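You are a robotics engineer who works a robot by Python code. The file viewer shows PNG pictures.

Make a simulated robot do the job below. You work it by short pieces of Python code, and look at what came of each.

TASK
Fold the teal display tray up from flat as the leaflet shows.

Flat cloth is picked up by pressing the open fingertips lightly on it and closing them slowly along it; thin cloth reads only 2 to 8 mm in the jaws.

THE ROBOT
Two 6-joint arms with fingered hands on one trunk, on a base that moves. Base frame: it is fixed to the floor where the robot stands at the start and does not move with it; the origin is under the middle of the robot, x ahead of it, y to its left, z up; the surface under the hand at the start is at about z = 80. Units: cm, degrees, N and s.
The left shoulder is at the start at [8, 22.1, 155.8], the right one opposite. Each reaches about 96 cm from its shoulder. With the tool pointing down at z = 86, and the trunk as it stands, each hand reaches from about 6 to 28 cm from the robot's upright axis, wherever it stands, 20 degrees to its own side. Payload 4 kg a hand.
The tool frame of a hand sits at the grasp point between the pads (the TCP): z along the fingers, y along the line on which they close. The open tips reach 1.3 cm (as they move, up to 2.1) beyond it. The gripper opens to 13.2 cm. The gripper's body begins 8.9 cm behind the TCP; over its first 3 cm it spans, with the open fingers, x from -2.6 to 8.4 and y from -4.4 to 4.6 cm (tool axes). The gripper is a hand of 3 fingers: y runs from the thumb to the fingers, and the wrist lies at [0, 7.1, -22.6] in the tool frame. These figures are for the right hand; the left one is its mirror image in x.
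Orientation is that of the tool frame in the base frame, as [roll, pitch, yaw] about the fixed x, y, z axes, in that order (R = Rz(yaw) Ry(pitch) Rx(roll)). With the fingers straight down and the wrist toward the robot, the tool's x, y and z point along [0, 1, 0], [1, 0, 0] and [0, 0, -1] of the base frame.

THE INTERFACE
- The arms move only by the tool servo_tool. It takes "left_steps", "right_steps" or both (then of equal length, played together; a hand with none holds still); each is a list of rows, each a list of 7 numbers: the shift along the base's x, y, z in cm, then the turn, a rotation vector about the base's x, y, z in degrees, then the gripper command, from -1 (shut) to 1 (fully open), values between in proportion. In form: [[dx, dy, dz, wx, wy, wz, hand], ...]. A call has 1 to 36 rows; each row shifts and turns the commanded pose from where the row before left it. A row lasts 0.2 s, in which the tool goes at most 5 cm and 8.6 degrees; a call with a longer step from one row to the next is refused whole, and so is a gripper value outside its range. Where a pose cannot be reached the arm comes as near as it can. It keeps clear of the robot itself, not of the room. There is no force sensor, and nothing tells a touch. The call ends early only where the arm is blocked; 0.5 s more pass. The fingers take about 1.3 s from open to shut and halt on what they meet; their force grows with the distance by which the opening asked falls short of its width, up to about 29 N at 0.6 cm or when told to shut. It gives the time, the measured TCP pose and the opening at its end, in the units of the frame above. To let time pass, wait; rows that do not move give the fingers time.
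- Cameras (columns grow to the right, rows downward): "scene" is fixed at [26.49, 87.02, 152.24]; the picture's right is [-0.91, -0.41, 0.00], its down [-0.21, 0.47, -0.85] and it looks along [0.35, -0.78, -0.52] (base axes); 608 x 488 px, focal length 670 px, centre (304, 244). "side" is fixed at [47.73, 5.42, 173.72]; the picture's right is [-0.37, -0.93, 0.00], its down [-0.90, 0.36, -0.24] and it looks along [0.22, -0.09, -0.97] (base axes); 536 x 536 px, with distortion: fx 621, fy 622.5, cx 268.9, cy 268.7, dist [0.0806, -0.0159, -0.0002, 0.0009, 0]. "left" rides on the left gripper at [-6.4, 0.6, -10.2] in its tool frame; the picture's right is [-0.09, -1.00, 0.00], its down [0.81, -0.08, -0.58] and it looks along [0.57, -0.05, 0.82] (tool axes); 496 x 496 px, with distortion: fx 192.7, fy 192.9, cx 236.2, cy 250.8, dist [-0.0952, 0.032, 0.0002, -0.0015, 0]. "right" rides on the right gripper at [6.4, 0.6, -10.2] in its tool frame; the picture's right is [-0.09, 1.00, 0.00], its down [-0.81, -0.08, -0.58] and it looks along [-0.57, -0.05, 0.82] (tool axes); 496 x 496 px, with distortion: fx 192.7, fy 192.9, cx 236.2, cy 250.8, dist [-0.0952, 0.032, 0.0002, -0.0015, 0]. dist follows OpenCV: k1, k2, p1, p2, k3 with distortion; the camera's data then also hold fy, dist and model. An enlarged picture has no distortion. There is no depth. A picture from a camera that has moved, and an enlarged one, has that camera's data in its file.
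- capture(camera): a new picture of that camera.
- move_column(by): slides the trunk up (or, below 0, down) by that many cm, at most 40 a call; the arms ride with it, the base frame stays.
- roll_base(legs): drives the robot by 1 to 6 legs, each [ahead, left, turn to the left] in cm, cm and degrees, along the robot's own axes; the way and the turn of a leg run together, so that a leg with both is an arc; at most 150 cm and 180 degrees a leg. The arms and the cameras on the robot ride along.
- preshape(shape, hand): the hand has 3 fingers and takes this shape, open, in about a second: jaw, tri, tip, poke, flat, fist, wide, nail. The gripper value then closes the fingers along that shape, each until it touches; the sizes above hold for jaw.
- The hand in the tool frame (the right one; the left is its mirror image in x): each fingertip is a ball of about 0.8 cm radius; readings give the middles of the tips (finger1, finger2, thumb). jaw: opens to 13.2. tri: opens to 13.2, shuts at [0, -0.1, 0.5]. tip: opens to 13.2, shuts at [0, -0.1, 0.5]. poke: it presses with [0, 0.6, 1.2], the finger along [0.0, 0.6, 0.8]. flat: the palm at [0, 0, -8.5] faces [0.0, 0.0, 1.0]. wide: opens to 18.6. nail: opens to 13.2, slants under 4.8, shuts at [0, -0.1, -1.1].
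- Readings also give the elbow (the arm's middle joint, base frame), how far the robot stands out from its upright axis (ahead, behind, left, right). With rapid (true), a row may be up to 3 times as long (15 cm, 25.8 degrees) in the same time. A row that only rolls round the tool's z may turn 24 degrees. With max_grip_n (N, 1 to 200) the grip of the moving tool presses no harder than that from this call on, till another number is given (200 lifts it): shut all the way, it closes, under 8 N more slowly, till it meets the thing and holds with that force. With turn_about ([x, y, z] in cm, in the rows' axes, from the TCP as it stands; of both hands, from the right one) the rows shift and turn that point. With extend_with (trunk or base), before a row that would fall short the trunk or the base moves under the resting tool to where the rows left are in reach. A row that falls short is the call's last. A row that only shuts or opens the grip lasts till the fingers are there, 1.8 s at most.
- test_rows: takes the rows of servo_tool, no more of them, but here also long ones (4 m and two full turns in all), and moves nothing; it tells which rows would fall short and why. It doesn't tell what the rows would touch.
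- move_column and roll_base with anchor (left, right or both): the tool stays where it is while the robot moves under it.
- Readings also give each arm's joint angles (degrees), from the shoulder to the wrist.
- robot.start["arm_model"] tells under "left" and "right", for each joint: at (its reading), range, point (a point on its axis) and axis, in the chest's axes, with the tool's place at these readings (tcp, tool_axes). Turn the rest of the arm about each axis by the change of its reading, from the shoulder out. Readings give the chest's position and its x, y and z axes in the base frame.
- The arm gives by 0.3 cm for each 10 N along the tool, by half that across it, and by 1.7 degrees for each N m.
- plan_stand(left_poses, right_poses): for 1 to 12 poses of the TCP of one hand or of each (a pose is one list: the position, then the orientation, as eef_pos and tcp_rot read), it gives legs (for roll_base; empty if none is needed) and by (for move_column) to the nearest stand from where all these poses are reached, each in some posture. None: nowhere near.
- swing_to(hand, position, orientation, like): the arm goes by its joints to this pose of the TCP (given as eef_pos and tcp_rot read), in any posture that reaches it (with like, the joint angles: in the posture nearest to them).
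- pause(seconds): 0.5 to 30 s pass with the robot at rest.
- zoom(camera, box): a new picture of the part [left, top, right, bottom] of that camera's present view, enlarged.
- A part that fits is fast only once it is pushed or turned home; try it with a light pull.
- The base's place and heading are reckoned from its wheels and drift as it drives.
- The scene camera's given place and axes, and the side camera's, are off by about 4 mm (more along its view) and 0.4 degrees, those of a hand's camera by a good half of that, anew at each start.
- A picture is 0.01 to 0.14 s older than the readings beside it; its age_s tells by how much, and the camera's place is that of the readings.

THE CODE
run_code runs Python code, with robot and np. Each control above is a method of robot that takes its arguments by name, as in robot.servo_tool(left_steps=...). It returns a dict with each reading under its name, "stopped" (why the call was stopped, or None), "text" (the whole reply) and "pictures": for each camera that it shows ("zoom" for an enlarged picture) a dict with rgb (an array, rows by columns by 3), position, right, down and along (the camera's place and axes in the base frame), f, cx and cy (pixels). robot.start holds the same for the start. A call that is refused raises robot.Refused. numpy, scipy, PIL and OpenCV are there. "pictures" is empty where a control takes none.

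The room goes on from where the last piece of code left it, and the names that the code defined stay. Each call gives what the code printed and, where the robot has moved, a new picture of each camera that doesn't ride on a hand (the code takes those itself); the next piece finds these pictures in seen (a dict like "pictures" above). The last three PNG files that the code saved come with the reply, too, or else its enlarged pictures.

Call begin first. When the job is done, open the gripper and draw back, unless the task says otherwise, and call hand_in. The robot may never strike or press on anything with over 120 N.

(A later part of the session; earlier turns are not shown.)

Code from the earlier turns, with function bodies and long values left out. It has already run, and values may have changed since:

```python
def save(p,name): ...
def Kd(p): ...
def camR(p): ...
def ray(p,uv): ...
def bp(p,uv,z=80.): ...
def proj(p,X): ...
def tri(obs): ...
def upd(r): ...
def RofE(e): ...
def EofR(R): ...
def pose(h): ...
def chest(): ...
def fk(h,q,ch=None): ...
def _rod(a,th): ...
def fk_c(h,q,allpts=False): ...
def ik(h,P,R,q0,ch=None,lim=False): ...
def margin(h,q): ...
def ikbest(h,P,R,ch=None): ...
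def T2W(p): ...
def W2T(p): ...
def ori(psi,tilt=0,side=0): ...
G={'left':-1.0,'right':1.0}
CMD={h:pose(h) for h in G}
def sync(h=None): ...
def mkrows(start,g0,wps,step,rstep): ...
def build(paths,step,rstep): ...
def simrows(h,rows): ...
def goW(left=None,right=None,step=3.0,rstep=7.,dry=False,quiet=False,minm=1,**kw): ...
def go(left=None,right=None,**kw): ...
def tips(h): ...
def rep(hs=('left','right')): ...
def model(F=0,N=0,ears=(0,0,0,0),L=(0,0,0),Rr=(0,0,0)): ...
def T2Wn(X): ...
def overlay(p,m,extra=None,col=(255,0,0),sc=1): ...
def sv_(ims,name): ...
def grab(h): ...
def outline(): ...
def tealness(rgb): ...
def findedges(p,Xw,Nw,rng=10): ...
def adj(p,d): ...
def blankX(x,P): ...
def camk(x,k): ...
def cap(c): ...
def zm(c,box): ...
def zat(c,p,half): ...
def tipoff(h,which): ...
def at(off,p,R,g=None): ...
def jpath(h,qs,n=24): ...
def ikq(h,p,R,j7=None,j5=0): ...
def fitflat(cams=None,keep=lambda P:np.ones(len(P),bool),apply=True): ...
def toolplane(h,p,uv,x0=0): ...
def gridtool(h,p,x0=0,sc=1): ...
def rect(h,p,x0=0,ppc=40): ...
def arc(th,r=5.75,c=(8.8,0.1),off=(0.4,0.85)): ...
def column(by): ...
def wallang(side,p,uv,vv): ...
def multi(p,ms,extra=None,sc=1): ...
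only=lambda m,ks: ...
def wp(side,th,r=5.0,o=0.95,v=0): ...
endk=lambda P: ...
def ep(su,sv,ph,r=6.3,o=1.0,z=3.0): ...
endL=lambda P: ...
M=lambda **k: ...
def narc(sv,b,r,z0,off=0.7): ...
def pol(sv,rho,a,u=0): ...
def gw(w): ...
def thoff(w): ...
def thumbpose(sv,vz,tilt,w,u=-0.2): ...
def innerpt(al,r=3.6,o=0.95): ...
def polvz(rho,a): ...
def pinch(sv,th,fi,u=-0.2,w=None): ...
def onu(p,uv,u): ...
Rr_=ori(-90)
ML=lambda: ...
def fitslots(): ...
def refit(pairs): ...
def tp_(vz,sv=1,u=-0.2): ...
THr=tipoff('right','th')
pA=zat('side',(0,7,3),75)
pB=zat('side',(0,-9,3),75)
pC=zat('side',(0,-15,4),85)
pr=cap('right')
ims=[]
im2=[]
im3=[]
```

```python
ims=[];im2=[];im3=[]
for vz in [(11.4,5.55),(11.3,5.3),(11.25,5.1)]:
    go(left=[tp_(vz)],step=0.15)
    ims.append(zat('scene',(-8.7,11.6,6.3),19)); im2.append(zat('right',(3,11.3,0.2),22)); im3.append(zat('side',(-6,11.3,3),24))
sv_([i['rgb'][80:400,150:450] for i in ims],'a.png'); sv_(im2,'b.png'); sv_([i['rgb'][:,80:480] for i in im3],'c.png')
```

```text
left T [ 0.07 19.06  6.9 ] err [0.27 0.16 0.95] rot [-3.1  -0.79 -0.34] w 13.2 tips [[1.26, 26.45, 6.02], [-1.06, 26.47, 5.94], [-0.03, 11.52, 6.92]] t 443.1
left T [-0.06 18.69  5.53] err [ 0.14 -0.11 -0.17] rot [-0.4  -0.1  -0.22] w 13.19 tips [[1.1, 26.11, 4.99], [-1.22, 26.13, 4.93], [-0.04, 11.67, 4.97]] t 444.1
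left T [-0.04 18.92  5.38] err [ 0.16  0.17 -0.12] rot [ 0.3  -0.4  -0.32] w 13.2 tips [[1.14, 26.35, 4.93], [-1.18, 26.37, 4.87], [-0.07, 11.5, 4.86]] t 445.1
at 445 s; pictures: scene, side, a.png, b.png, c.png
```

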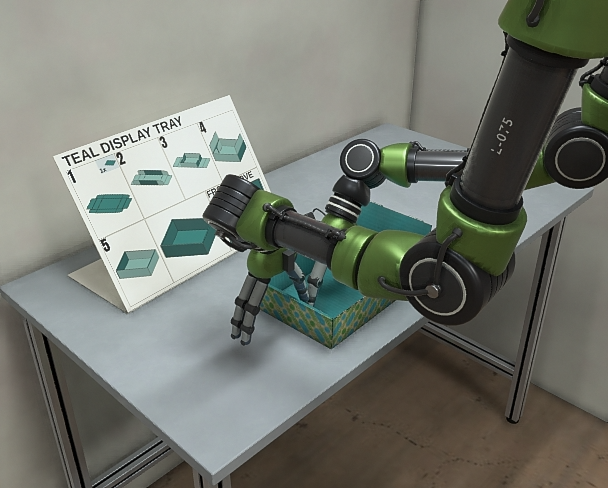

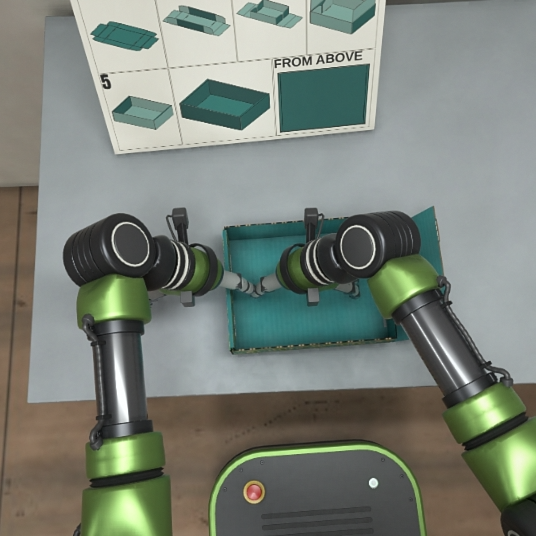

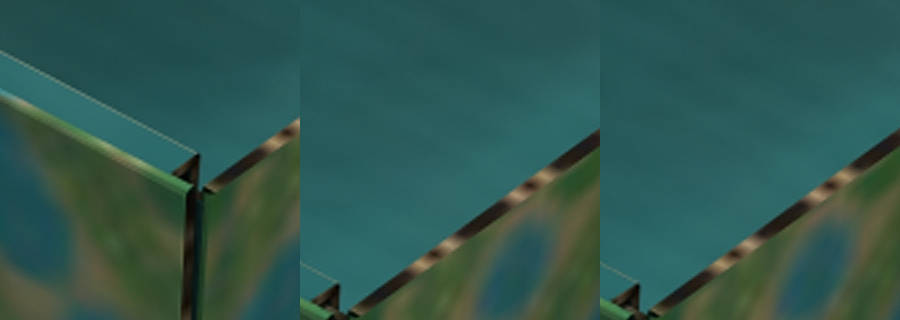

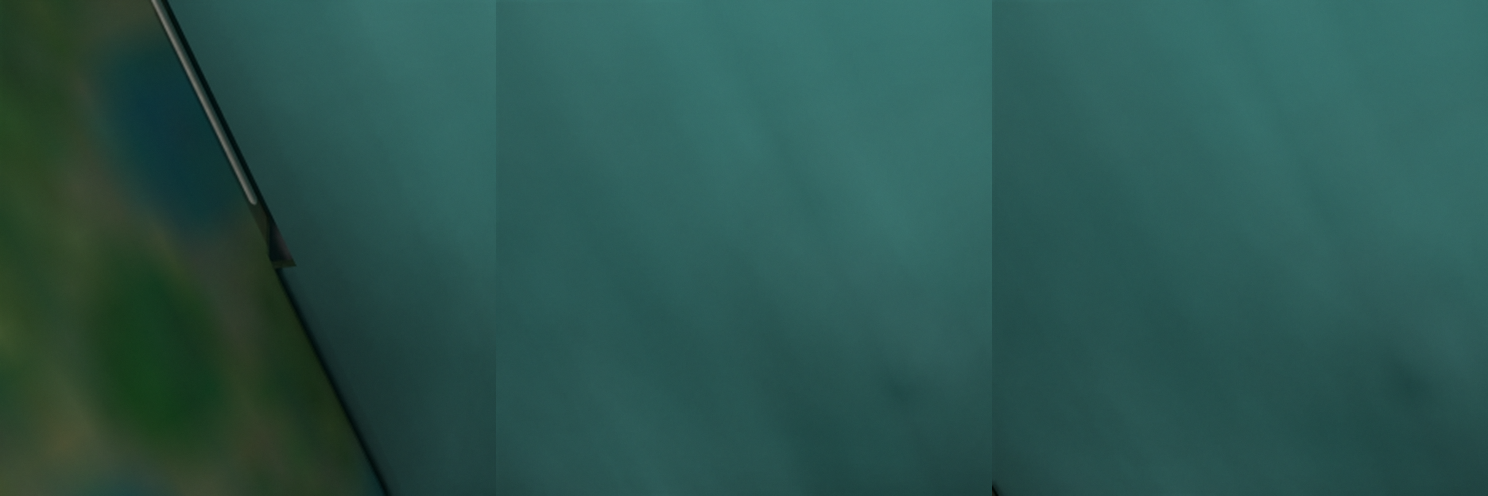

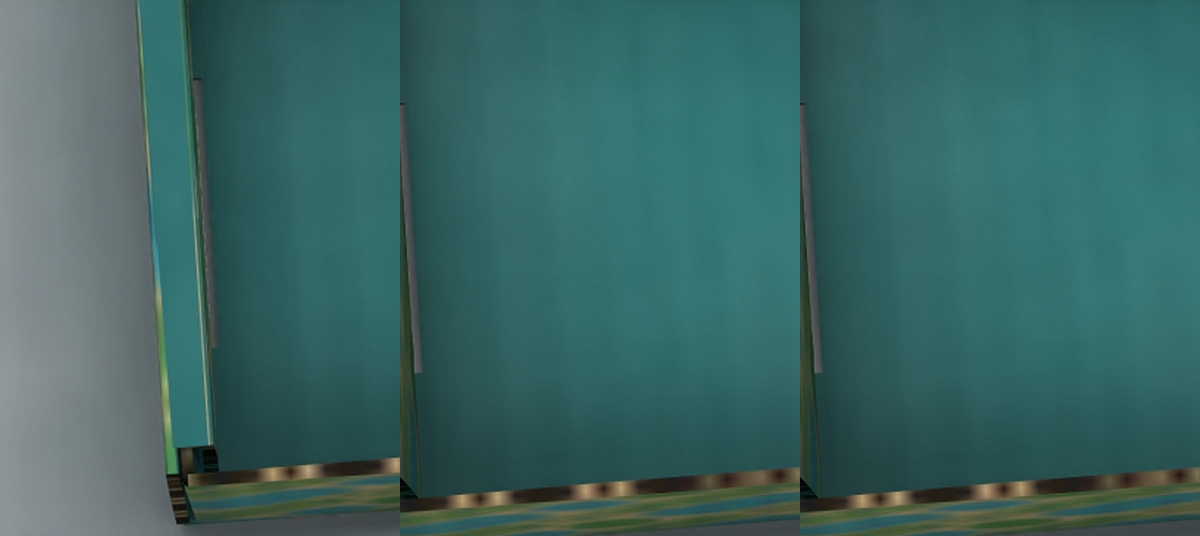

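```python
go(left=[tp_((11.9,5.3)),tp_((12.0,9.5))],right=[at(THr,[-0.1,8.6,2.2],Rr_),at(THr,[-0.1,8.4,3.5],Rr_)],step=0.7)
go(left=[tp_((22,11))],right=[at(THr,[0,8.0,8.0],Rr_)],step=1.5)
pA=zat('side',(-5,14,3),35); pB=zat('side',(5,14,3),35); pr=zat('right',(2,14,0.3),90); ps=zat('scene',(-8.9,14.3,6.3),19)
sv_([pA,pB,pr],'a.png'); pC=zat('side',(0,0,3),120); sv_([ps,pC],'b.png')
```

```text
left T [-0.05 19.46  9.8 ] err [ 0.15 -0.04 -0.1 ] rot [ 0.3  -0.2  -0.12] w 13.15 tips [[1.1, 26.89, 9.35], [-1.22, 26.91, 9.29], [-0.04, 11.96, 9.4]] t 447.5
right T [-0.16  0.99  3.92] err [-0.06  0.09 -0.06] rot [ 0.1   0.2  -0.12] w 13.13 tips [[1.04, -6.38, 3.43], [-1.35, -6.34, 3.35], [-0.09, 8.5, 3.52]] t 447.5
left T [-0.23 29.61 11.22] err [-0.03  0.11 -0.18] rot [ 0.1  -0.3  -0.12] w 13.15 tips [[0.92, 37.04, 10.75], [-1.4, 37.06, 10.68], [-0.22, 22.1, 10.84]] t 449.5
right T [0.15 0.56 8.55] err [0.15 0.06 0.07] rot [ 0.    0.2  -0.12] w 13.13 tips [[1.34, -6.81, 8.07], [-1.05, -6.77, 7.99], [0.21, 8.07, 8.14]] t 449.5
at 449 s; pictures: scene, side, a.png, b.png
```

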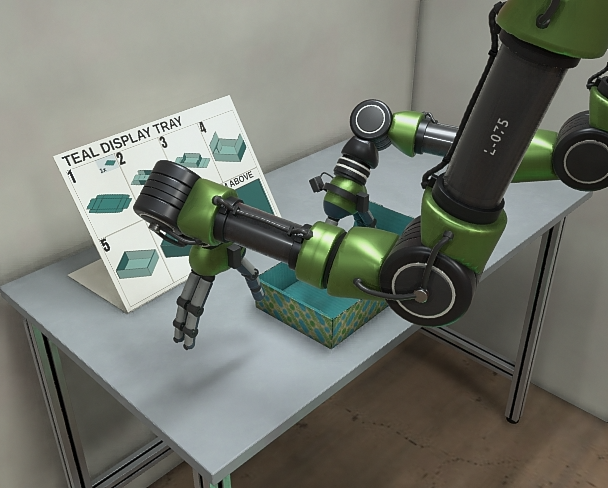

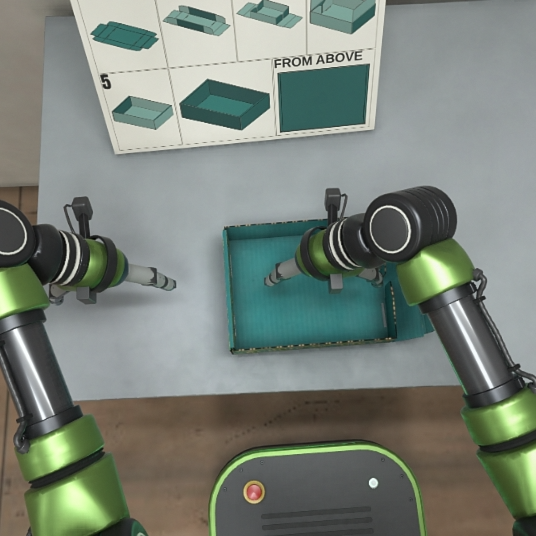

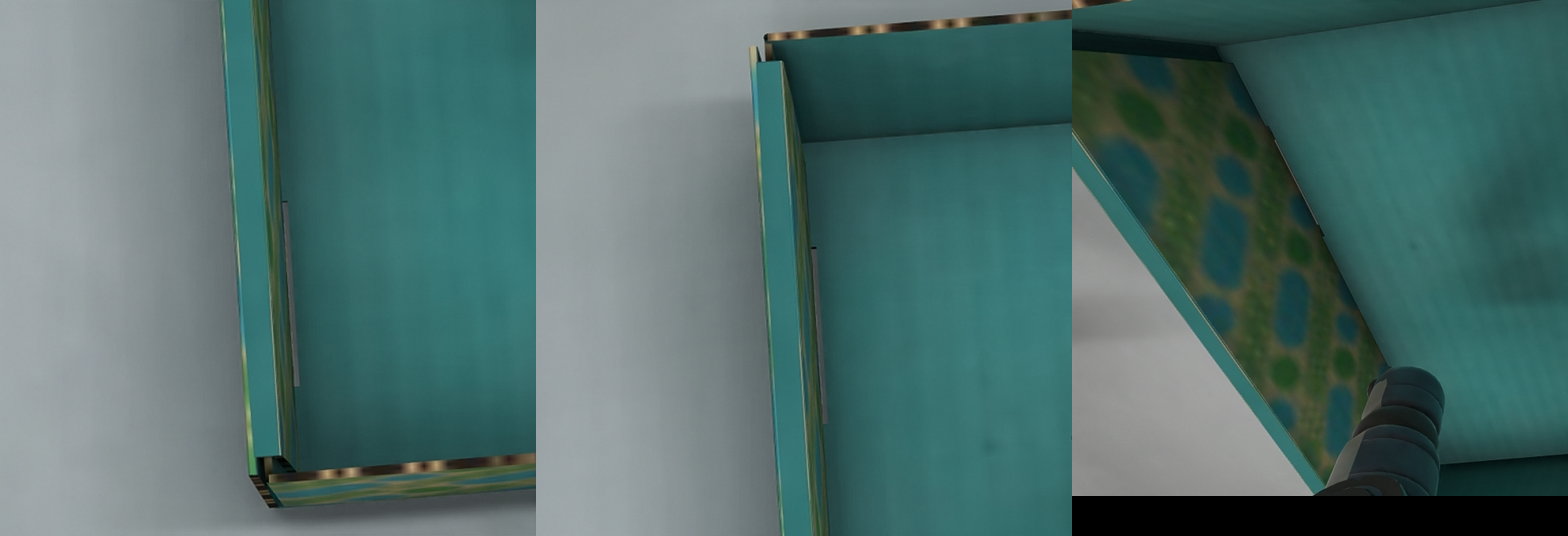

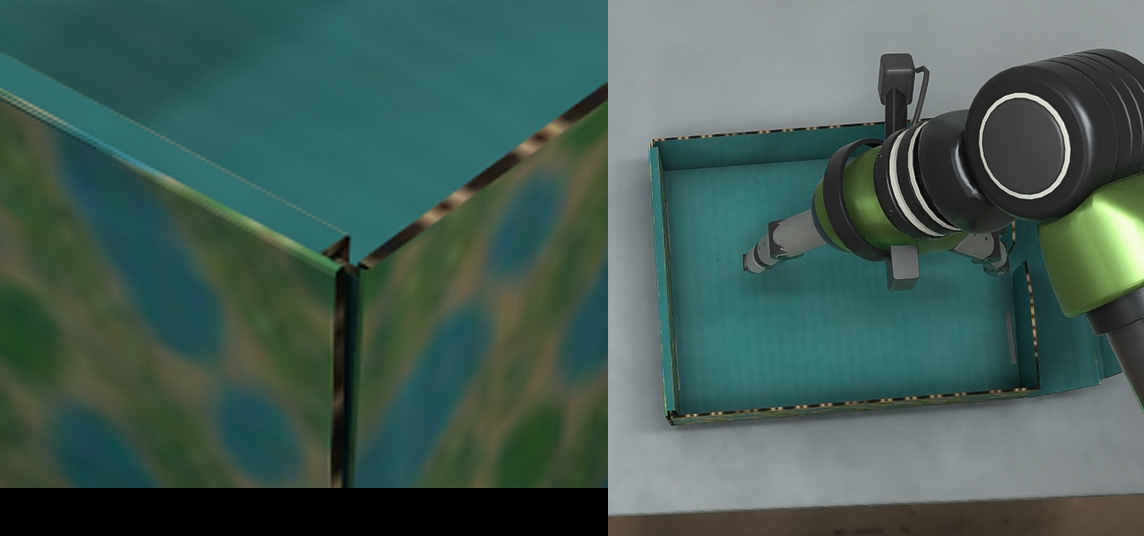

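```python
refit([(pA,(288,201),(-2.86,11.23,0.12)),(pA,(300,386),(-6.57,11.23,0.12)),(pB,(281,248),(6.57,11.23,0.12)),(pB,(292,423),(2.86,11.23,0.12)),(pC,(396,311),(-2.86,-11.23,0.12)),(pC,(402,364),(-6.57,-11.23,0.12))])
sv_([zat('right',(4.7,11.3,0.2),30),zat('right',(-4.7,11.3,0.2),24)],'a.png')
go(right=[(W2T(CMD['right'][0])+[0,0,7.5],ori(-90))]); 
go(right=[([0,-22,16],ori(-95,-8))],left=[(None,None,gw(5))]*1,step=2.5)
go(left=[([0,20,11],ori(90),gw(5)),([0,3.5,11],None)],right=[(None,None,gw(4.7))]*2)
go(left=[([0,3.5,2.4],None)]); go(left=[([0,3.5,1.15],None)],step=0.5)
MR=lambda R_: M(L=(90,90,90),Rr=R_)
pC=zat('side',(0,-13,4),85); pr=cap('right')
sv_([overlay(pC,MR((47,11,11))),overlay(pr,MR((47,11,11)),sc=1.5)],'b.png')
```

```text
refit [-0.12  2.55  0.73] res [-0.58 -0.96 -0.52 -0.35 -0.15 -0.33  0.36  1.75  1.22 -0.64  1.82  0.26]
right T [ 0.28 -1.97 15.9 ] err [ 0.19  0.08 -0.08] rot [ 0.    0.3  -0.35] w 13.13 tips [[1.44, -9.34, 15.42], [-0.95, -9.29, 15.34], [0.38, 5.54, 15.49]] t 450.6
left T [ 0.25 26.88 11.35] err [-0.01 -0.07 -0.05] rot [ 0.1  -0.3  -0.12] w 5.05 tips [[1.53, 30.21, 10.87], [-0.83, 30.23, 10.76], [0.18, 23.55, 10.95]] t 452.8
right T [  0.11 -21.87  15.81] err [ 0.11  0.13 -0.19] rot [ 0.32  0.17 -0.05] w 13.13 tips [[0.67, -29.18, 14.27], [-1.7, -28.91, 14.2], [0.82, -14.42, 16.48]] t 452.8
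left T [-0.01  3.46 10.95] err [-0.01 -0.04 -0.05] rot [ 0.1  -0.2  -0.25] w 5.05 tips [[1.23, 6.8, 10.47], [-1.13, 6.8, 10.36], [-0.05, 0.13, 10.55]] t 455.4
right T [  0.11 -21.91  15.83] err [ 0.11  0.09 -0.17] rot [ 0.22  0.18 -0.05] w 4.72 tips [[1.06, -24.99, 14.89], [-1.37, -24.77, 14.92], [0.36, -18.54, 15.92]] t 455.4
left T [0.14 3.52 2.41] err [0.14 0.02 0.01] rot [ 0.2  -0.1  -0.35] w 5.05 tips [[1.38, 6.85, 1.93], [-0.98, 6.86, 1.83], [0.09, 0.19, 2.0]] t 456.5
left T [0.26 3.29 1.57] err [ 0.26 -0.21  0.42] rot [-0.2  -0.4  -0.45] w 5.08 tips [[1.51, 6.62, 1.07], [-0.85, 6.63, 0.96], [0.21, -0.04, 1.19]] t 457.7
at 458 s; pictures: scene, side, a.png, b.png
```

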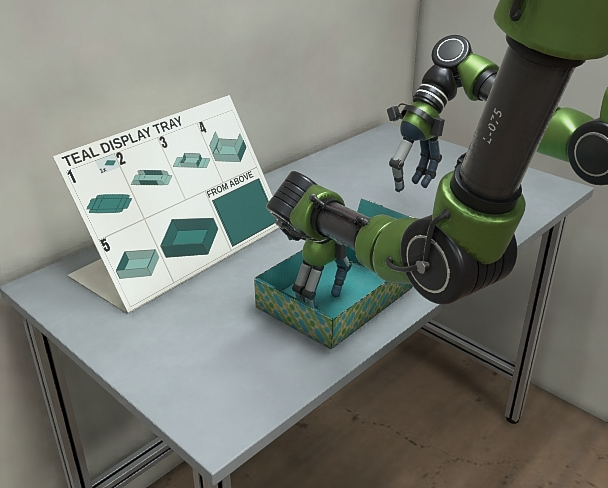

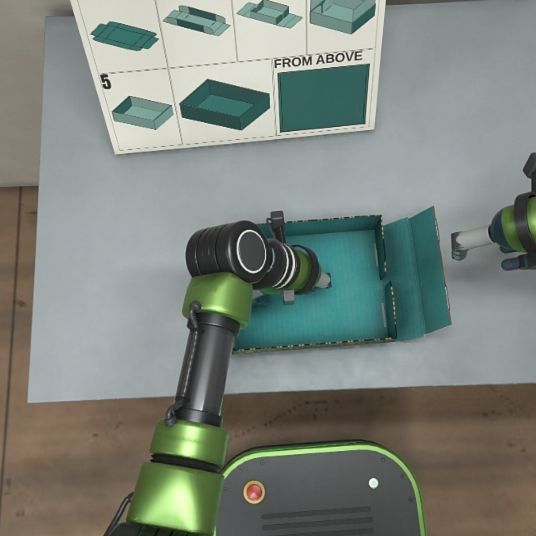

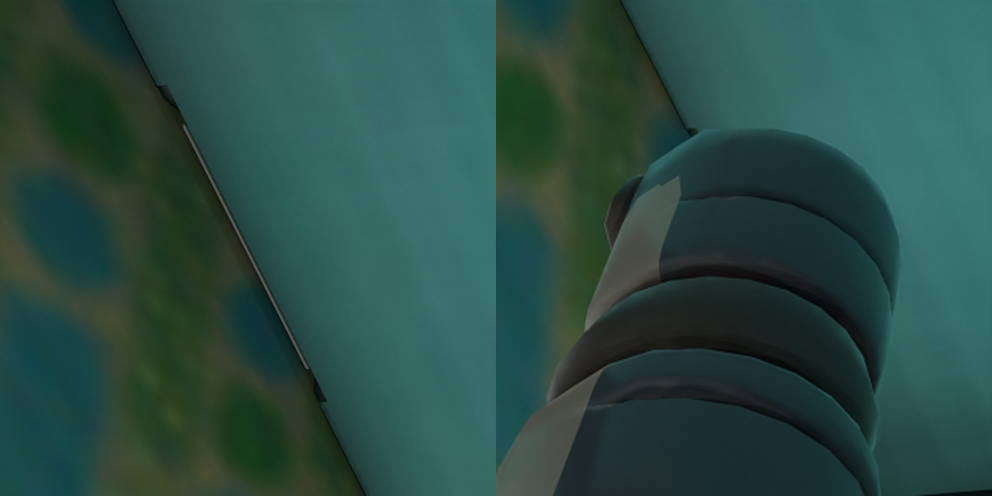

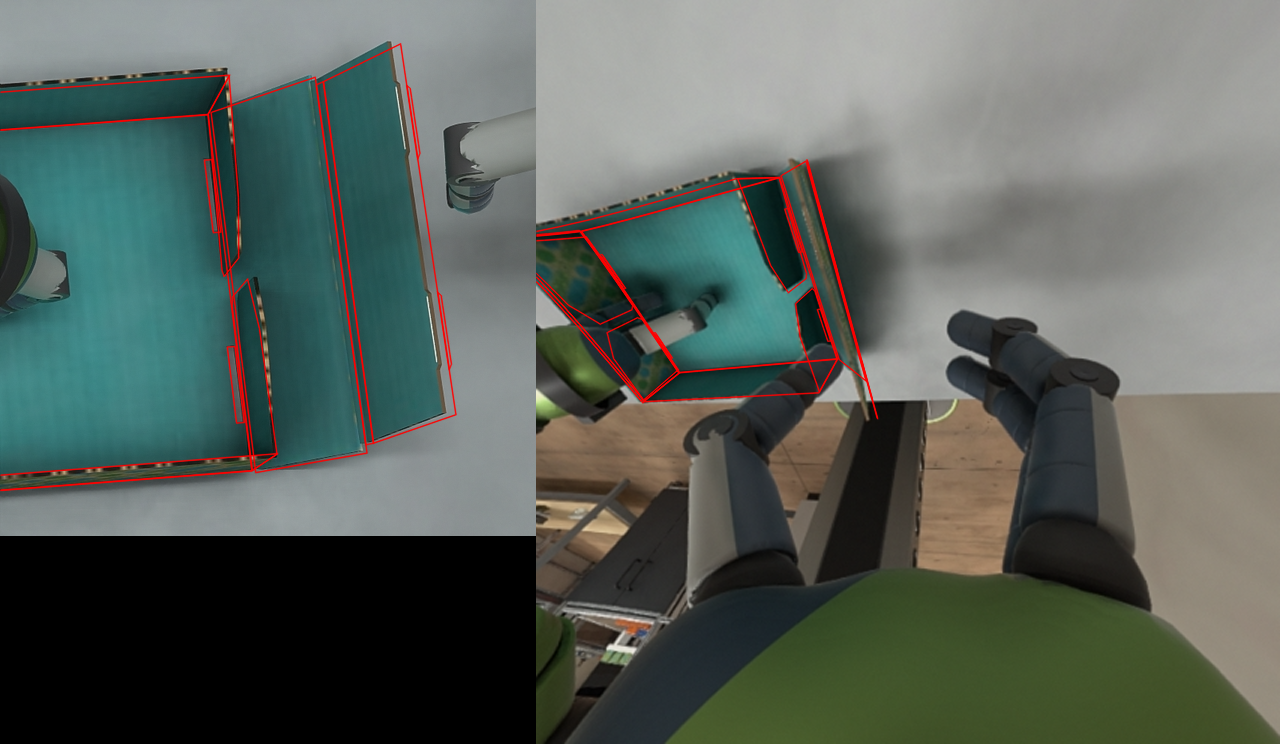

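```python
go(right=[thumbpose(-1,(20.5,14),-20,4.7,0),thumbpose(-1,(20.3,8.3),-30,4.7,0)],step=1.5)
go(right=[thumbpose(-1,polvz(rho,a),-30,4.7,0) for rho,a in ((10.6,51),(10.0,58),(9.7,66),(9.5,74),(9.4,82),(9.3,90),(9.25,97))],step=0.7)
a=[zat('right',(0,-12,6),170)]
go(right=[thumbpose(-1,innerpt(al,r=r),-30,4.7,0) for al,r in ((142,2.9),(150,3.05),(158,3.2),(166,3.35),(175,3.5),(185,3.7))],step=0.4)
sv_(a+[zat('right',(0,-12,6),170),zat('side',(-5,-10,5),45)],'a.png')
sv_([zat('side',(-8.6,-11.7,6.3),19),zat('right',(-8.6,-11.7,6.3),25),zat('right',(8.6,-11.7,6.3),40)],'b.png')
```

```text
right T [  0.15 -23.29   6.86] err [ 0.15  0.   -0.18] rot [-0.2   0.2   0.25] w 4.72 tips [[1.37, -25.71, 4.88], [-1.07, -25.73, 4.91], [0.1, -20.19, 8.18]] t 460.4
right T [  0.04 -13.71   8.  ] err [0.04 0.   0.08] rot [-0.1   0.2   0.25] w 4.58 tips [[1.27, -16.13, 6.02], [-1.17, -16.14, 6.05], [-0.01, -10.68, 9.29]] t 464.2
right T [  0.16 -10.71   6.06] err [ 0.16 -0.04  0.07] rot [0.1  0.1  0.05] w 4.65 tips [[1.38, -13.13, 4.07], [-1.06, -13.13, 4.1], [0.15, -7.57, 7.36]] t 467.4
at 467 s; pictures: scene, side, a.png, b.png
```

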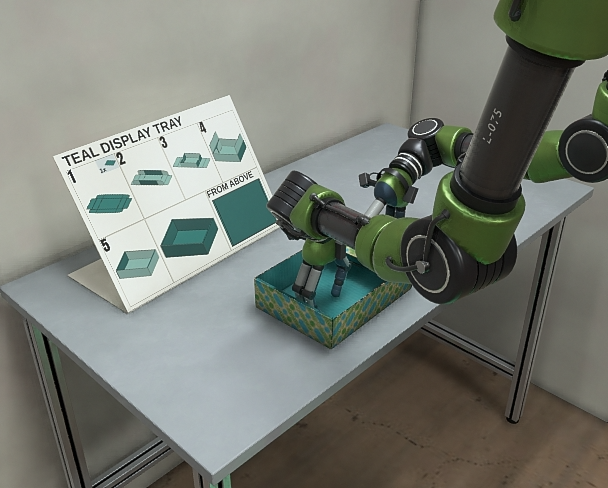

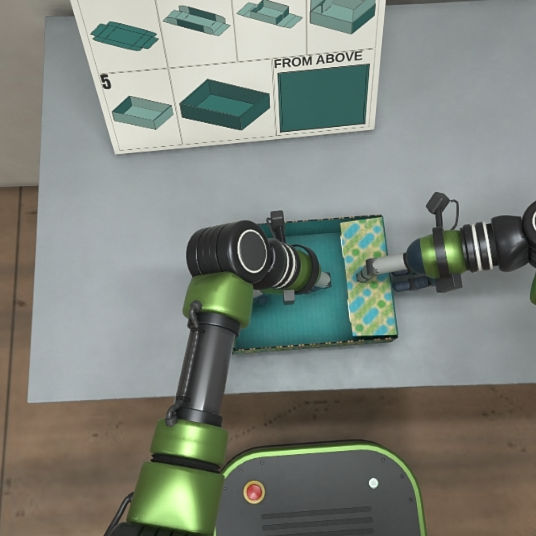

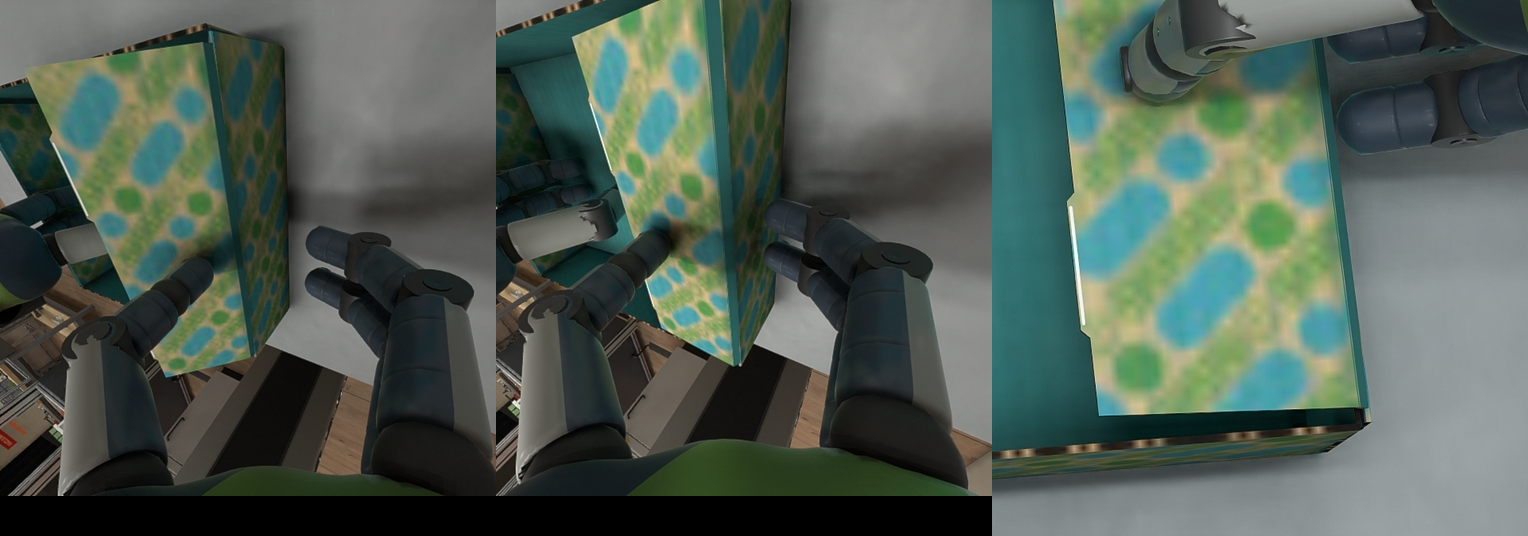

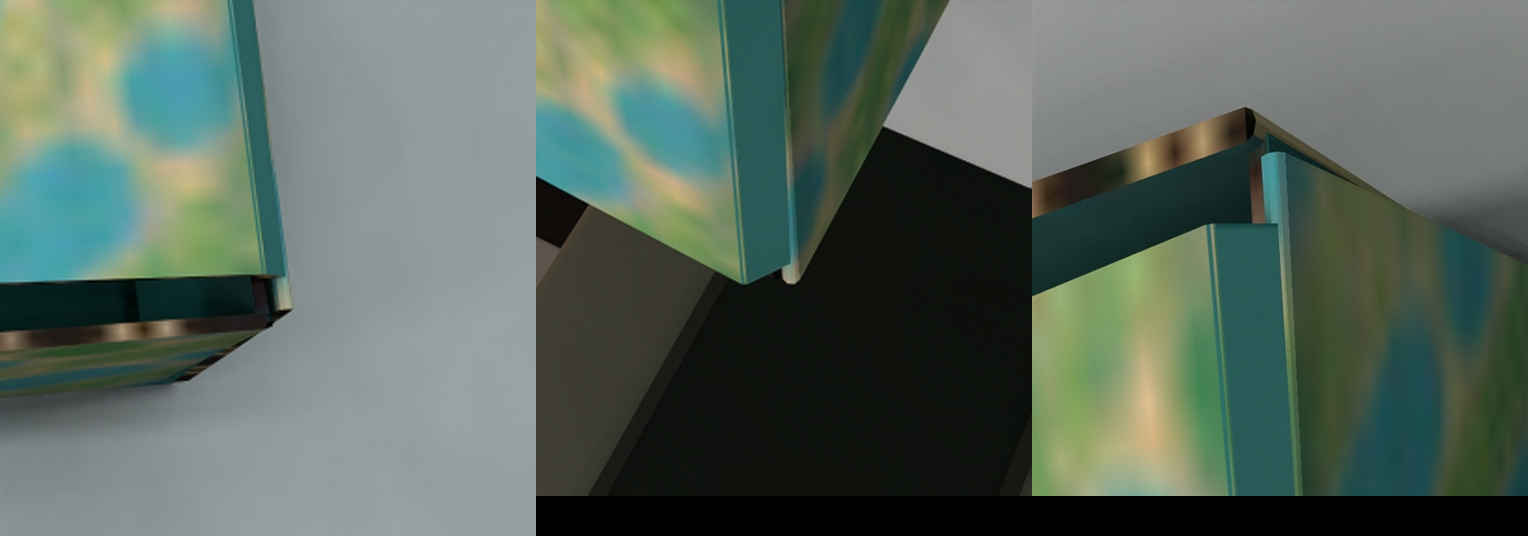

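```python
plan=[(197,3.9,(12.85,3.9)),(212,4.1,(12.85,3.8)),(224,4.25,(12.85,3.6)),(234,4.4,(12.85,3.3)),(244,4.5,(12.85,3.0))]
ims=[];im2=[]
for al,r,f in plan:
    w=pinch(-1,innerpt(al,r=r),f,u=0); print(al,round((w[2]+1)*6.6,2)); go(right=[w],step=0.4,rstep=4)
    ims.append(zat('side',(-8.6,-11.7,6.3),19)); im2.append(zat('right',(-8.6,-11.7,6.3),25))
sv_([i['rgb'][150:420,130:400] for i in ims],'a.png'); sv_([i['rgb'][120:400,100:400] for i in im2],'b.png')
sv_([zat('side',(-3,-10,4),60),zat('right',(0,-11,4),170)],'c.png')
```

```text
197 4.32
right T [  0.01 -10.23   5.55] err [0.01 0.11 0.04] rot [0.23 0.4  0.15] w 4.32 tips [[1.25, -12.66, 3.93], [-1.23, -12.66, 3.79], [0.05, -7.25, 6.5]] t 468.4
212 3.98
right T [ -0.01 -10.35   4.98] err [-0.01 -0.09  0.08] rot [0.02 0.2  0.05] w 3.92 tips [[1.18, -12.93, 3.77], [-1.19, -12.84, 3.88], [-0.12, -7.46, 5.31]] t 469.6
224 3.61
right T [  0.05 -10.33   4.23] err [ 0.05 -0.   -0.1 ] rot [-0.01  0.2   0.05] w 3.61 tips [[1.2, -12.9, 3.36], [-1.15, -12.85, 3.42], [0.03, -7.5, 4.04]] t 470.5
234 3.23
right T [  0.14 -10.43   3.84] err [0.14 0.03 0.04] rot [0.11 0.3  0.15] w 2.97 tips [[1.35, -12.52, 3.39], [-0.96, -12.54, 3.41], [0.16, -8.36, 3.58]] t 471.5
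244 2.72
right T [  0.04 -10.68   3.22] err [ 0.04  0.   -0.1 ] rot [0.14 0.3  0.05] w 2.83 tips [[1.19, -12.78, 2.82], [-1.18, -12.73, 2.8], [0.06, -8.64, 2.79]] t 473.4
at 473 s; pictures: scene, side, a.png, b.png, c.png
```

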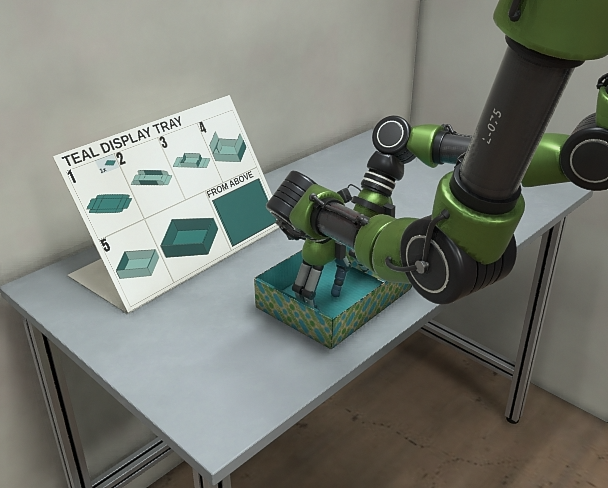

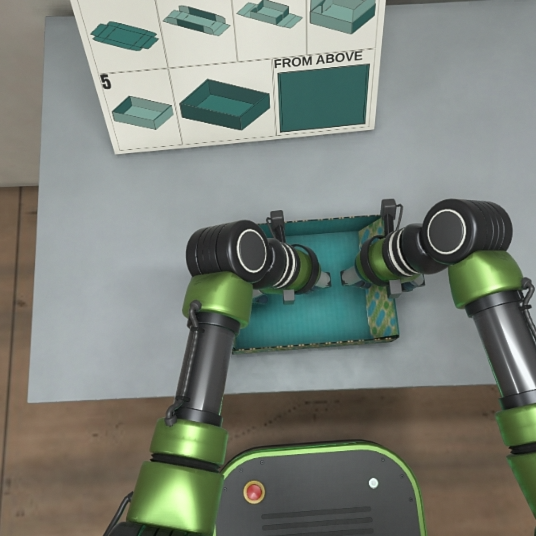

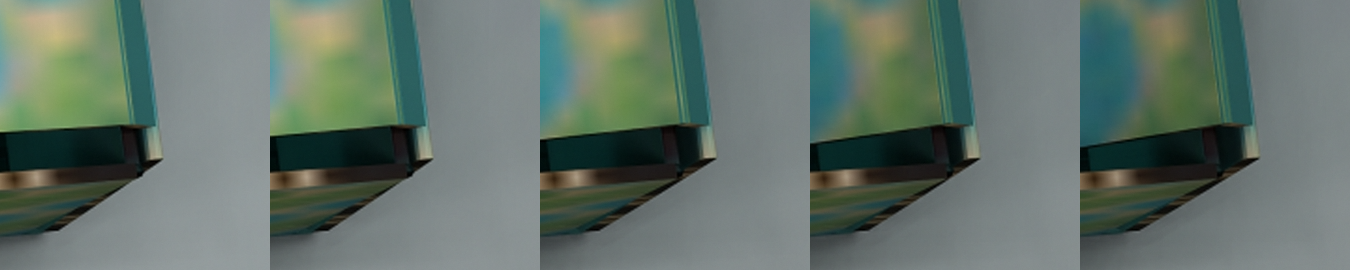

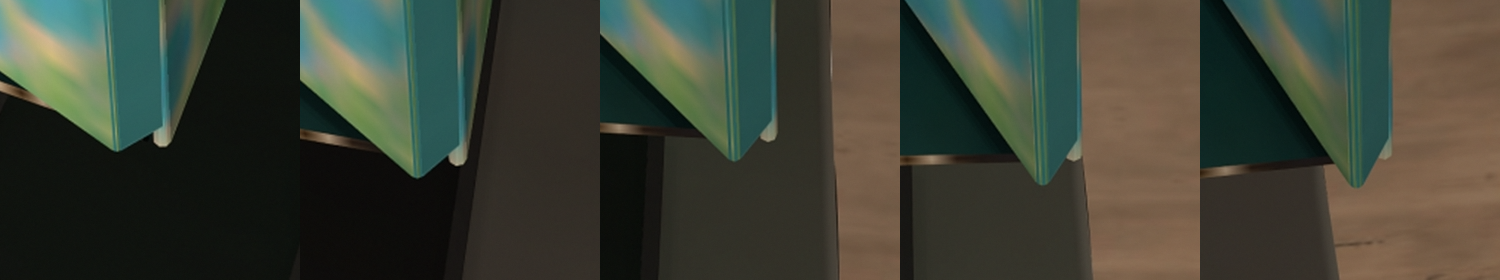

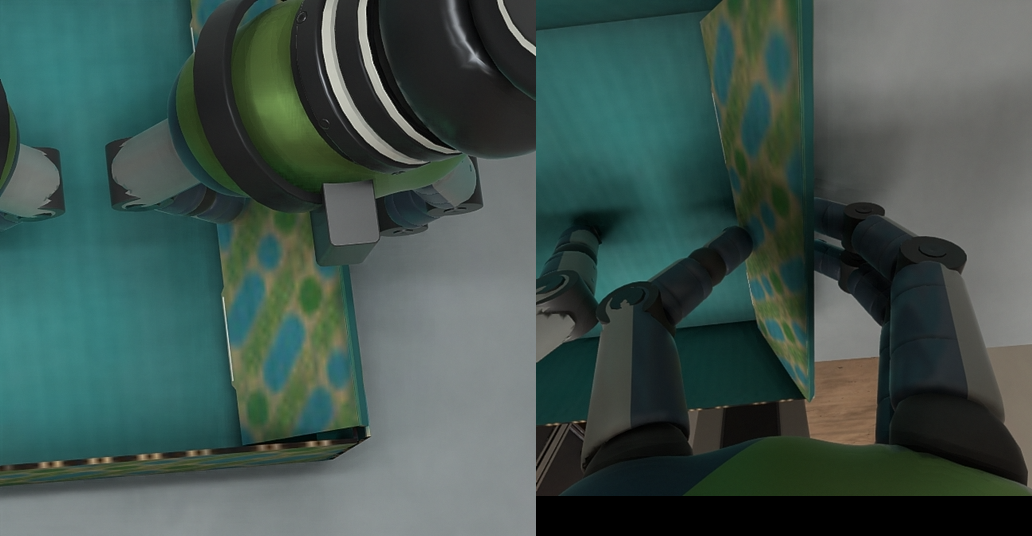

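```python
for al,r,f in [(254,4.5,(12.8,2.6)),(263,4.5,(12.78,2.3))]:
    w=pinch(-1,innerpt(al,r=r),f,u=0); go(right=[w],step=0.4,rstep=4,max_grip_n=9)
w=pinch(-1,(10.5,1.9),(12.72,2.1),u=0,w=0); go(right=[w]*6,step=0.3,max_grip_n=9)
a=[zat('side',(-5,-11,3),30),zat('left',(3,-11,0.3),50)]
for al,f in [(245,(12.8,3.2)),(225,(12.8,3.9)),(205,(12.8,4.4))]:
    w=pinch(-1,innerpt(al,r=4.0),f,u=0); go(right=[w,w,w],step=0.4,rstep=4,max_grip_n=200,quiet=True)
go(right=[pinch(-1,(8.2,8.2),(14.0,5.3),0,4.7),pinch(-1,(9.5,9.5),(15.5,6.5),0,4.7),pinch(-1,(12,11),(18,8),0,4.7)],step=0.5)
go(right=[([0,-22,11],ori(-90,0),gw(4.7))]); go(right=[(None,None,1.0)]*8)
pA=zat('side',(-5,-11,4),35); pB=zat('side',(5,-11,4),35)
sv_(a,'a.png'); sv_([overlay(pA,MR((87,30,98))),overlay(pB,MR((87,30,98))),overlay(cap('right'),MR((87,30,98)),sc=1.2)],'b.png')
```

```text
right T [ -0.03 -11.01   2.82] err [-0.03 -0.03 -0.06] rot [0.08 0.2  0.05] w 2.42 tips [[1.25, -12.79, 2.56], [-1.25, -12.64, 2.67], [-0.0, -9.23, 2.48]] t 474.4
right T [  0.05 -11.34   2.44] err [ 0.05 -0.06 -0.12] rot [ 0.25  0.4  -0.05] w 1.58 tips [[1.3, -12.44, 2.22], [-1.19, -12.45, 2.25], [0.03, -10.16, 2.11]] t 475.4
right T [ -0.02 -11.59   2.3 ] err [-0.02  0.02 -0.15] rot [-0.15  0.3   0.05] w 1.18 tips [[1.19, -12.49, 2.05], [-1.19, -12.46, 2.06], [0.08, -10.46, 2.04]] t 477.0
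right T [  0.12 -15.25   9.74] err [ 0.12 -0.02 -0.14] rot [-0.17  0.4   0.05] w 4.75 tips [[1.31, -17.93, 7.88], [-1.11, -17.86, 7.83], [0.13, -12.09, 10.84]] t 484.9
right T [  0.02 -21.97  10.97] err [ 0.02  0.03 -0.03] rot [0.3  0.3  0.05] w 4.72 tips [[1.25, -25.08, 10.42], [-1.2, -25.16, 10.4], [0.02, -18.65, 10.56]] t 486.3
right T [  0.02 -21.94  10.96] err [ 0.02  0.06 -0.04] rot [0.3  0.3  0.05] w 13.15 tips [[1.26, -29.33, 10.33], [-1.13, -29.42, 10.41], [-0.03, -14.42, 10.62]] t 488.8
at 489 s; pictures: scene, side, a.png, b.png
```

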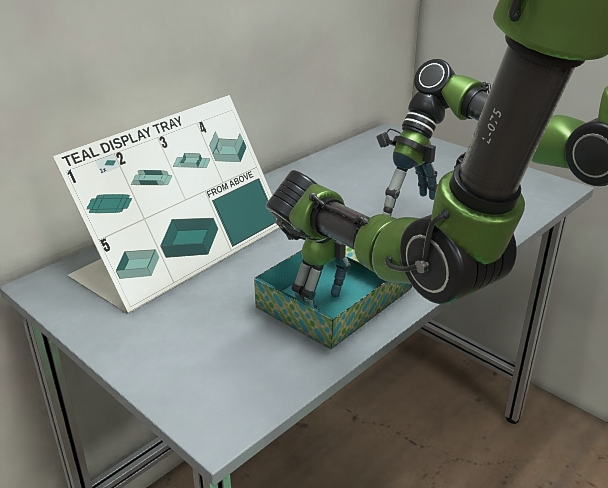

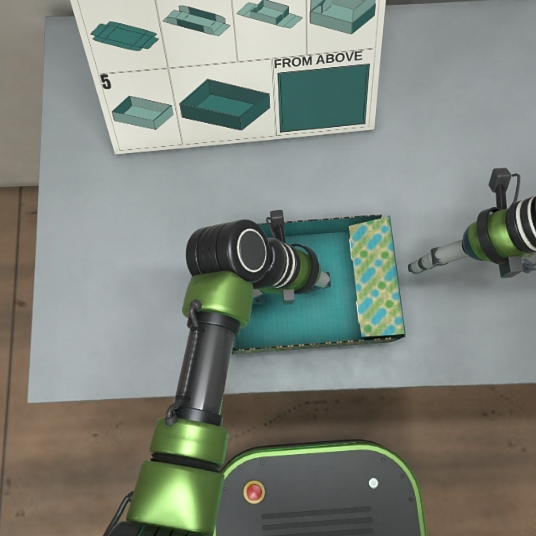

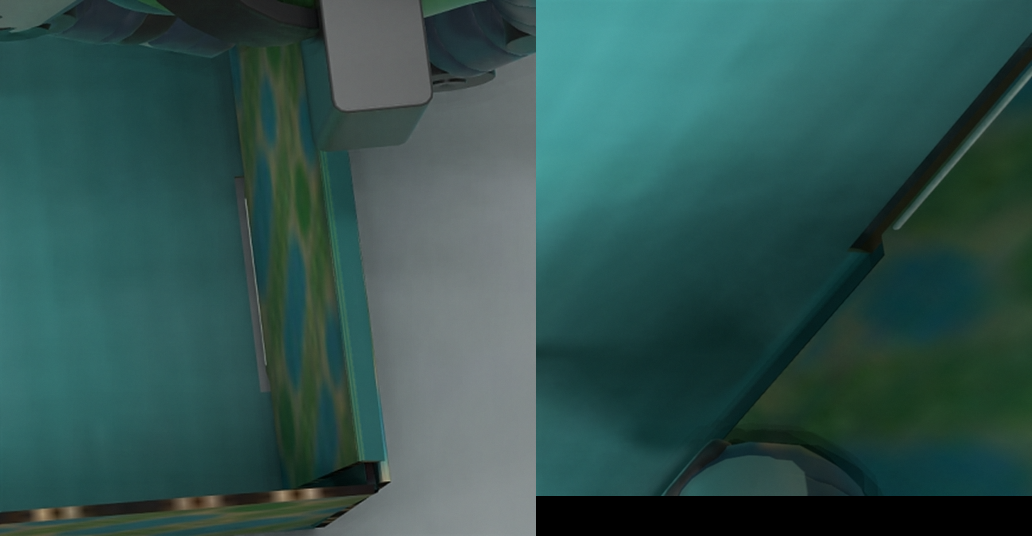

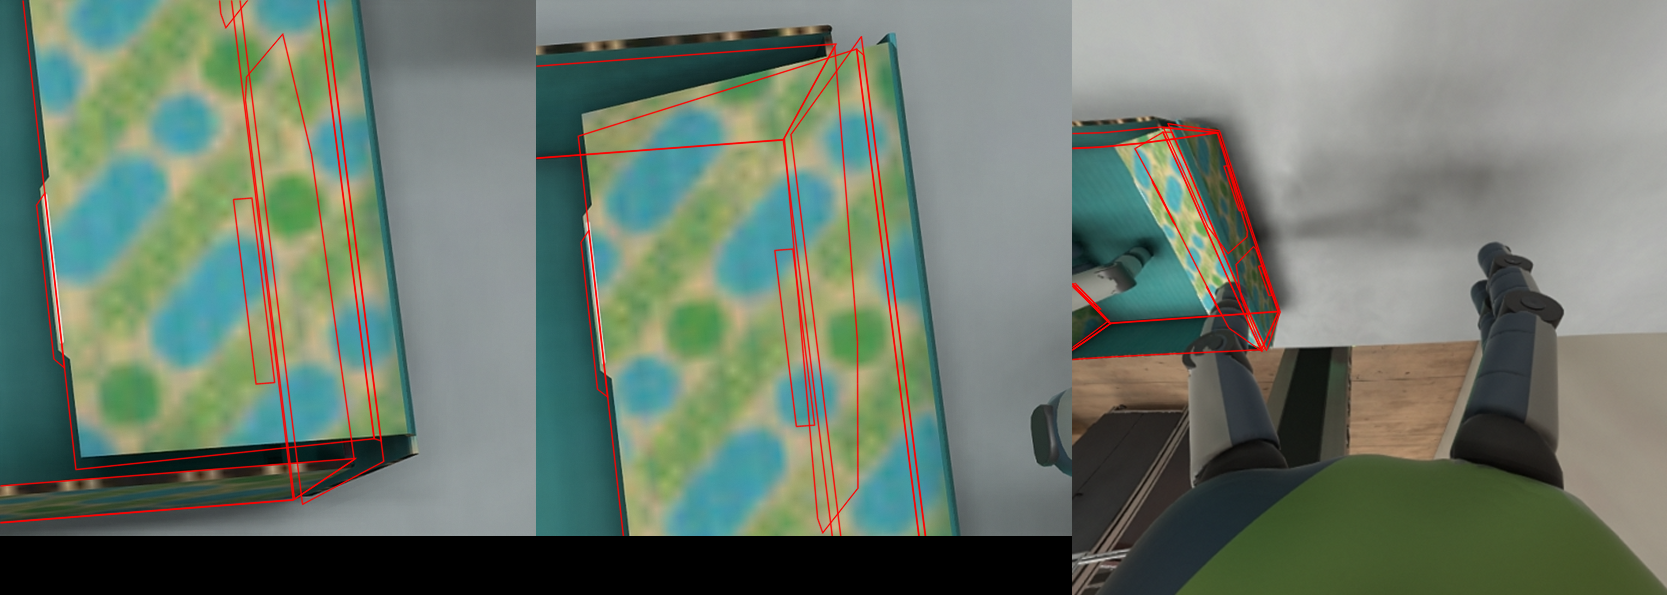

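```python
def tr_(vz,u=0): return at(np.array([0,-7.5,0.4]),[u,-vz[0],vz[1]],ori(-90))
go(right=[tr_((13.5,9)),tr_((13.3,7.8))],step=0.8)
ims=[];im2=[]
for vz in [(13.05,7.35),(12.6,7.27),(12.2,7.22),(11.95,7.1)]:
    go(right=[tr_(vz)],step=0.2)
    ims.append(zat('side',(-3,-11.7,6.3),32)); im2.append(zat('right',(0,-11.8,6.8),50))
sv_([i['rgb'][:,60:500] for i in ims],'a.png'); sv_([i['rgb'][60:440,60:440] for i in im2],'b.png')
```

```text
right T [  0.06 -20.77   8.1 ] err [ 0.06  0.03 -0.1 ] rot [0.3  0.3  0.05] w 13.15 tips [[1.29, -28.16, 7.47], [-1.1, -28.25, 7.55], [-0.0, -13.25, 7.76]] t 490.3
right T [  0.15 -20.48   7.85] err [0.15 0.07 0.1 ] rot [0.4  0.2  0.05] w 13.15 tips [[1.38, -27.86, 7.21], [-1.01, -27.96, 7.29], [0.09, -12.96, 7.52]] t 491.1
right T [ -0.04 -20.1    7.6 ] err [-0.04  0.   -0.07] rot [ 0.5   0.2  -0.05] w 13.1 tips [[1.19, -27.48, 6.95], [-1.2, -27.57, 7.03], [-0.08, -12.57, 7.28]] t 492.3
right T [ -0.04 -19.66   7.6 ] err [-0.04  0.04 -0.02] rot [ 0.4   0.2  -0.15] w 13.04 tips [[1.17, -27.05, 6.96], [-1.22, -27.13, 7.04], [-0.07, -12.13, 7.27]] t 493.3
right T [  0.02 -19.48   7.62] err [ 0.02 -0.03  0.12] rot [0.8  0.2  0.05] w 13.17 tips [[1.25, -26.86, 6.93], [-1.14, -26.96, 7.01], [-0.0, -12.02, 7.24]] t 493.9
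at 494 s; pictures: scene, side, a.png, b.png
```

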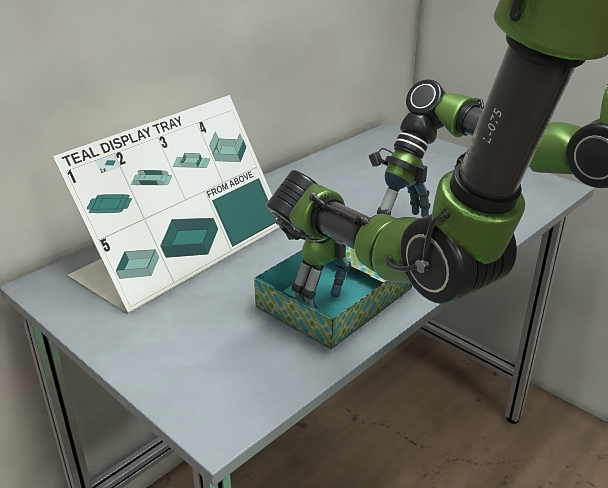

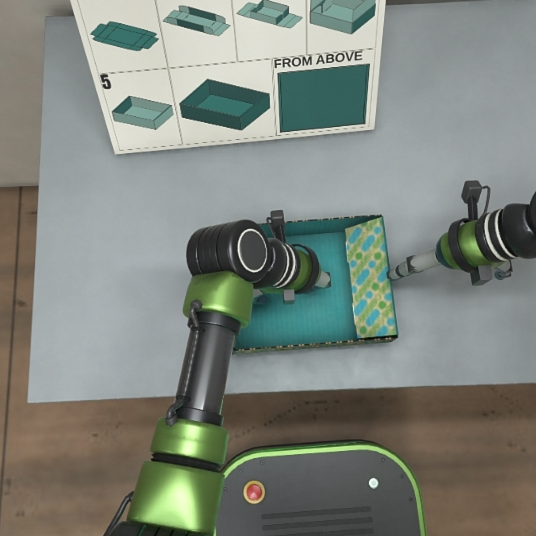

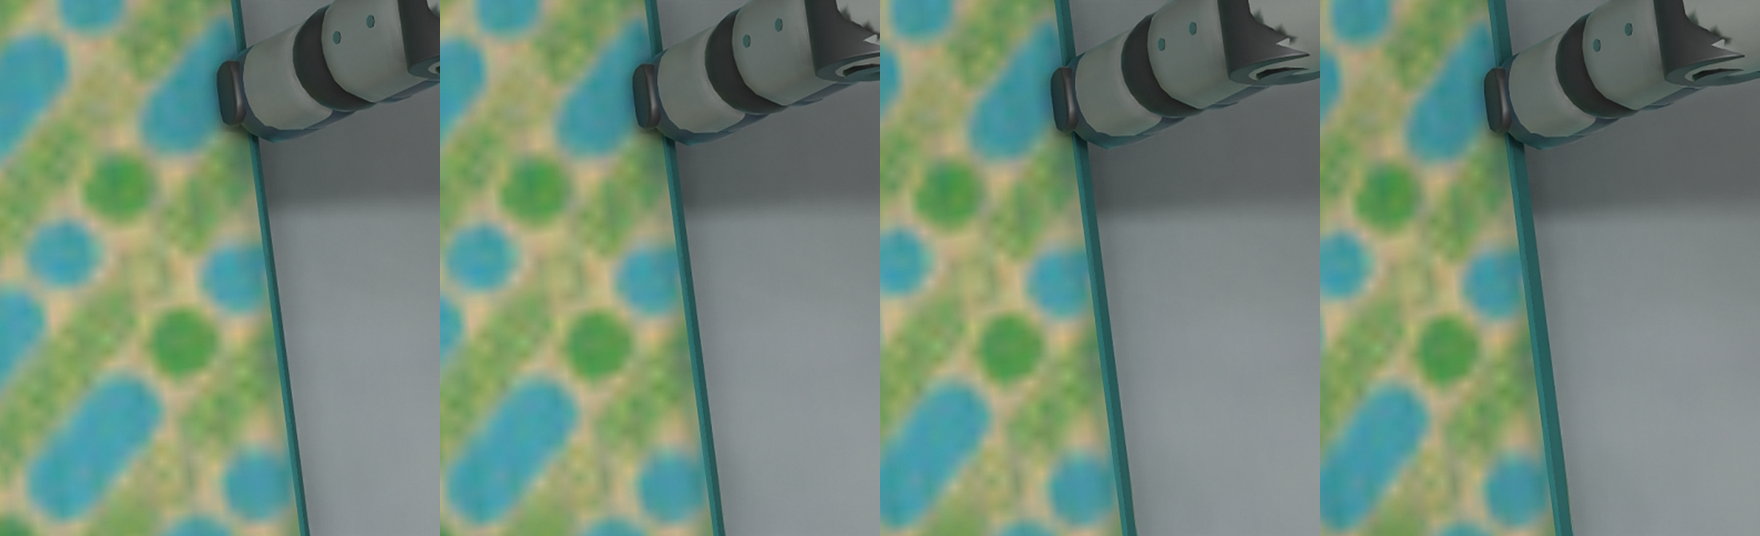

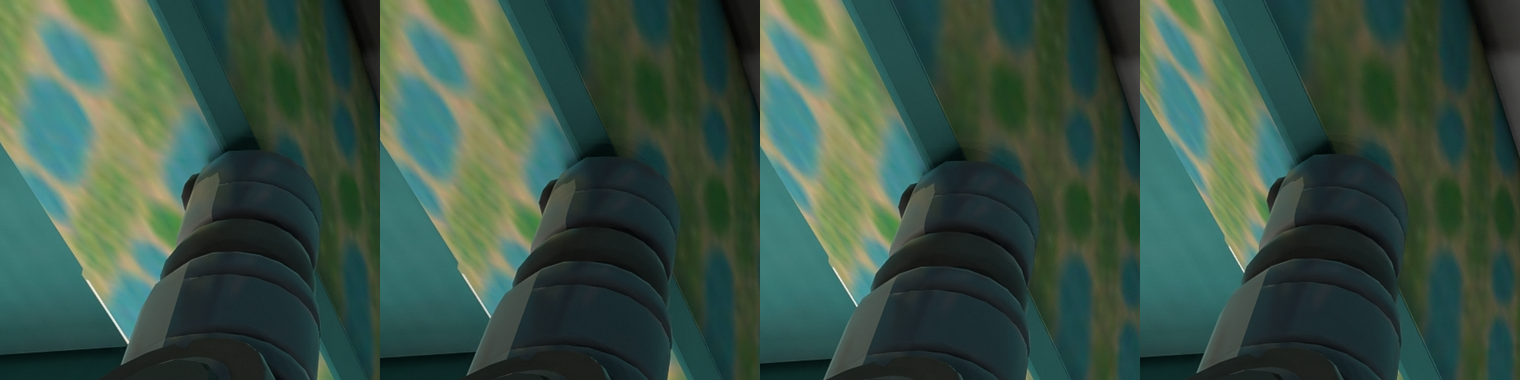

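```python
rep()
print(CMD, G)
a=zat('side',(-5,-11,3),30); b=zat('left',(3,-11,0.3),50); c=zat('right',(0,-11.8,6.8),50)
sv_([a,b,c],'a.png')
```

```text
left T [0.29 3.53 1.77] err [0.29 0.03 0.62] rot [ 0.4  -0.4  -0.45] w 5.02 tips [[1.6, 6.81, 1.24], [-0.86, 6.82, 1.35], [0.24, 0.05, 1.39]] t 493.9
right T [  0.02 -19.48   7.62] err [ 0.02 -0.03  0.12] rot [0.8  0.2  0.05] w 13.17 tips [[1.25, -26.86, 6.93], [-1.14, -26.96, 7.01], [-0.0, -12.02, 7.24]] t 493.9
{'left': (array([64.67, -3.8 , 81.15]), array([[-0.96,  0.3 ,  0.  ],
       [ 0.3 ,  0.96,  0.  ],
       [ 0.  ,  0.  , -1.  ]])), 'right': (array([ 57.87, -25.71,  87.5 ]), array([[ 0.96, -0.3 ,  0.  ],
       [-0.3 , -0.96,  0.  ],
       [ 0.  ,  0.  , -1.  ]]))} {'left': -0.24242424242424243, 'right': 1.0}
at 494 s; pictures: a.png
```

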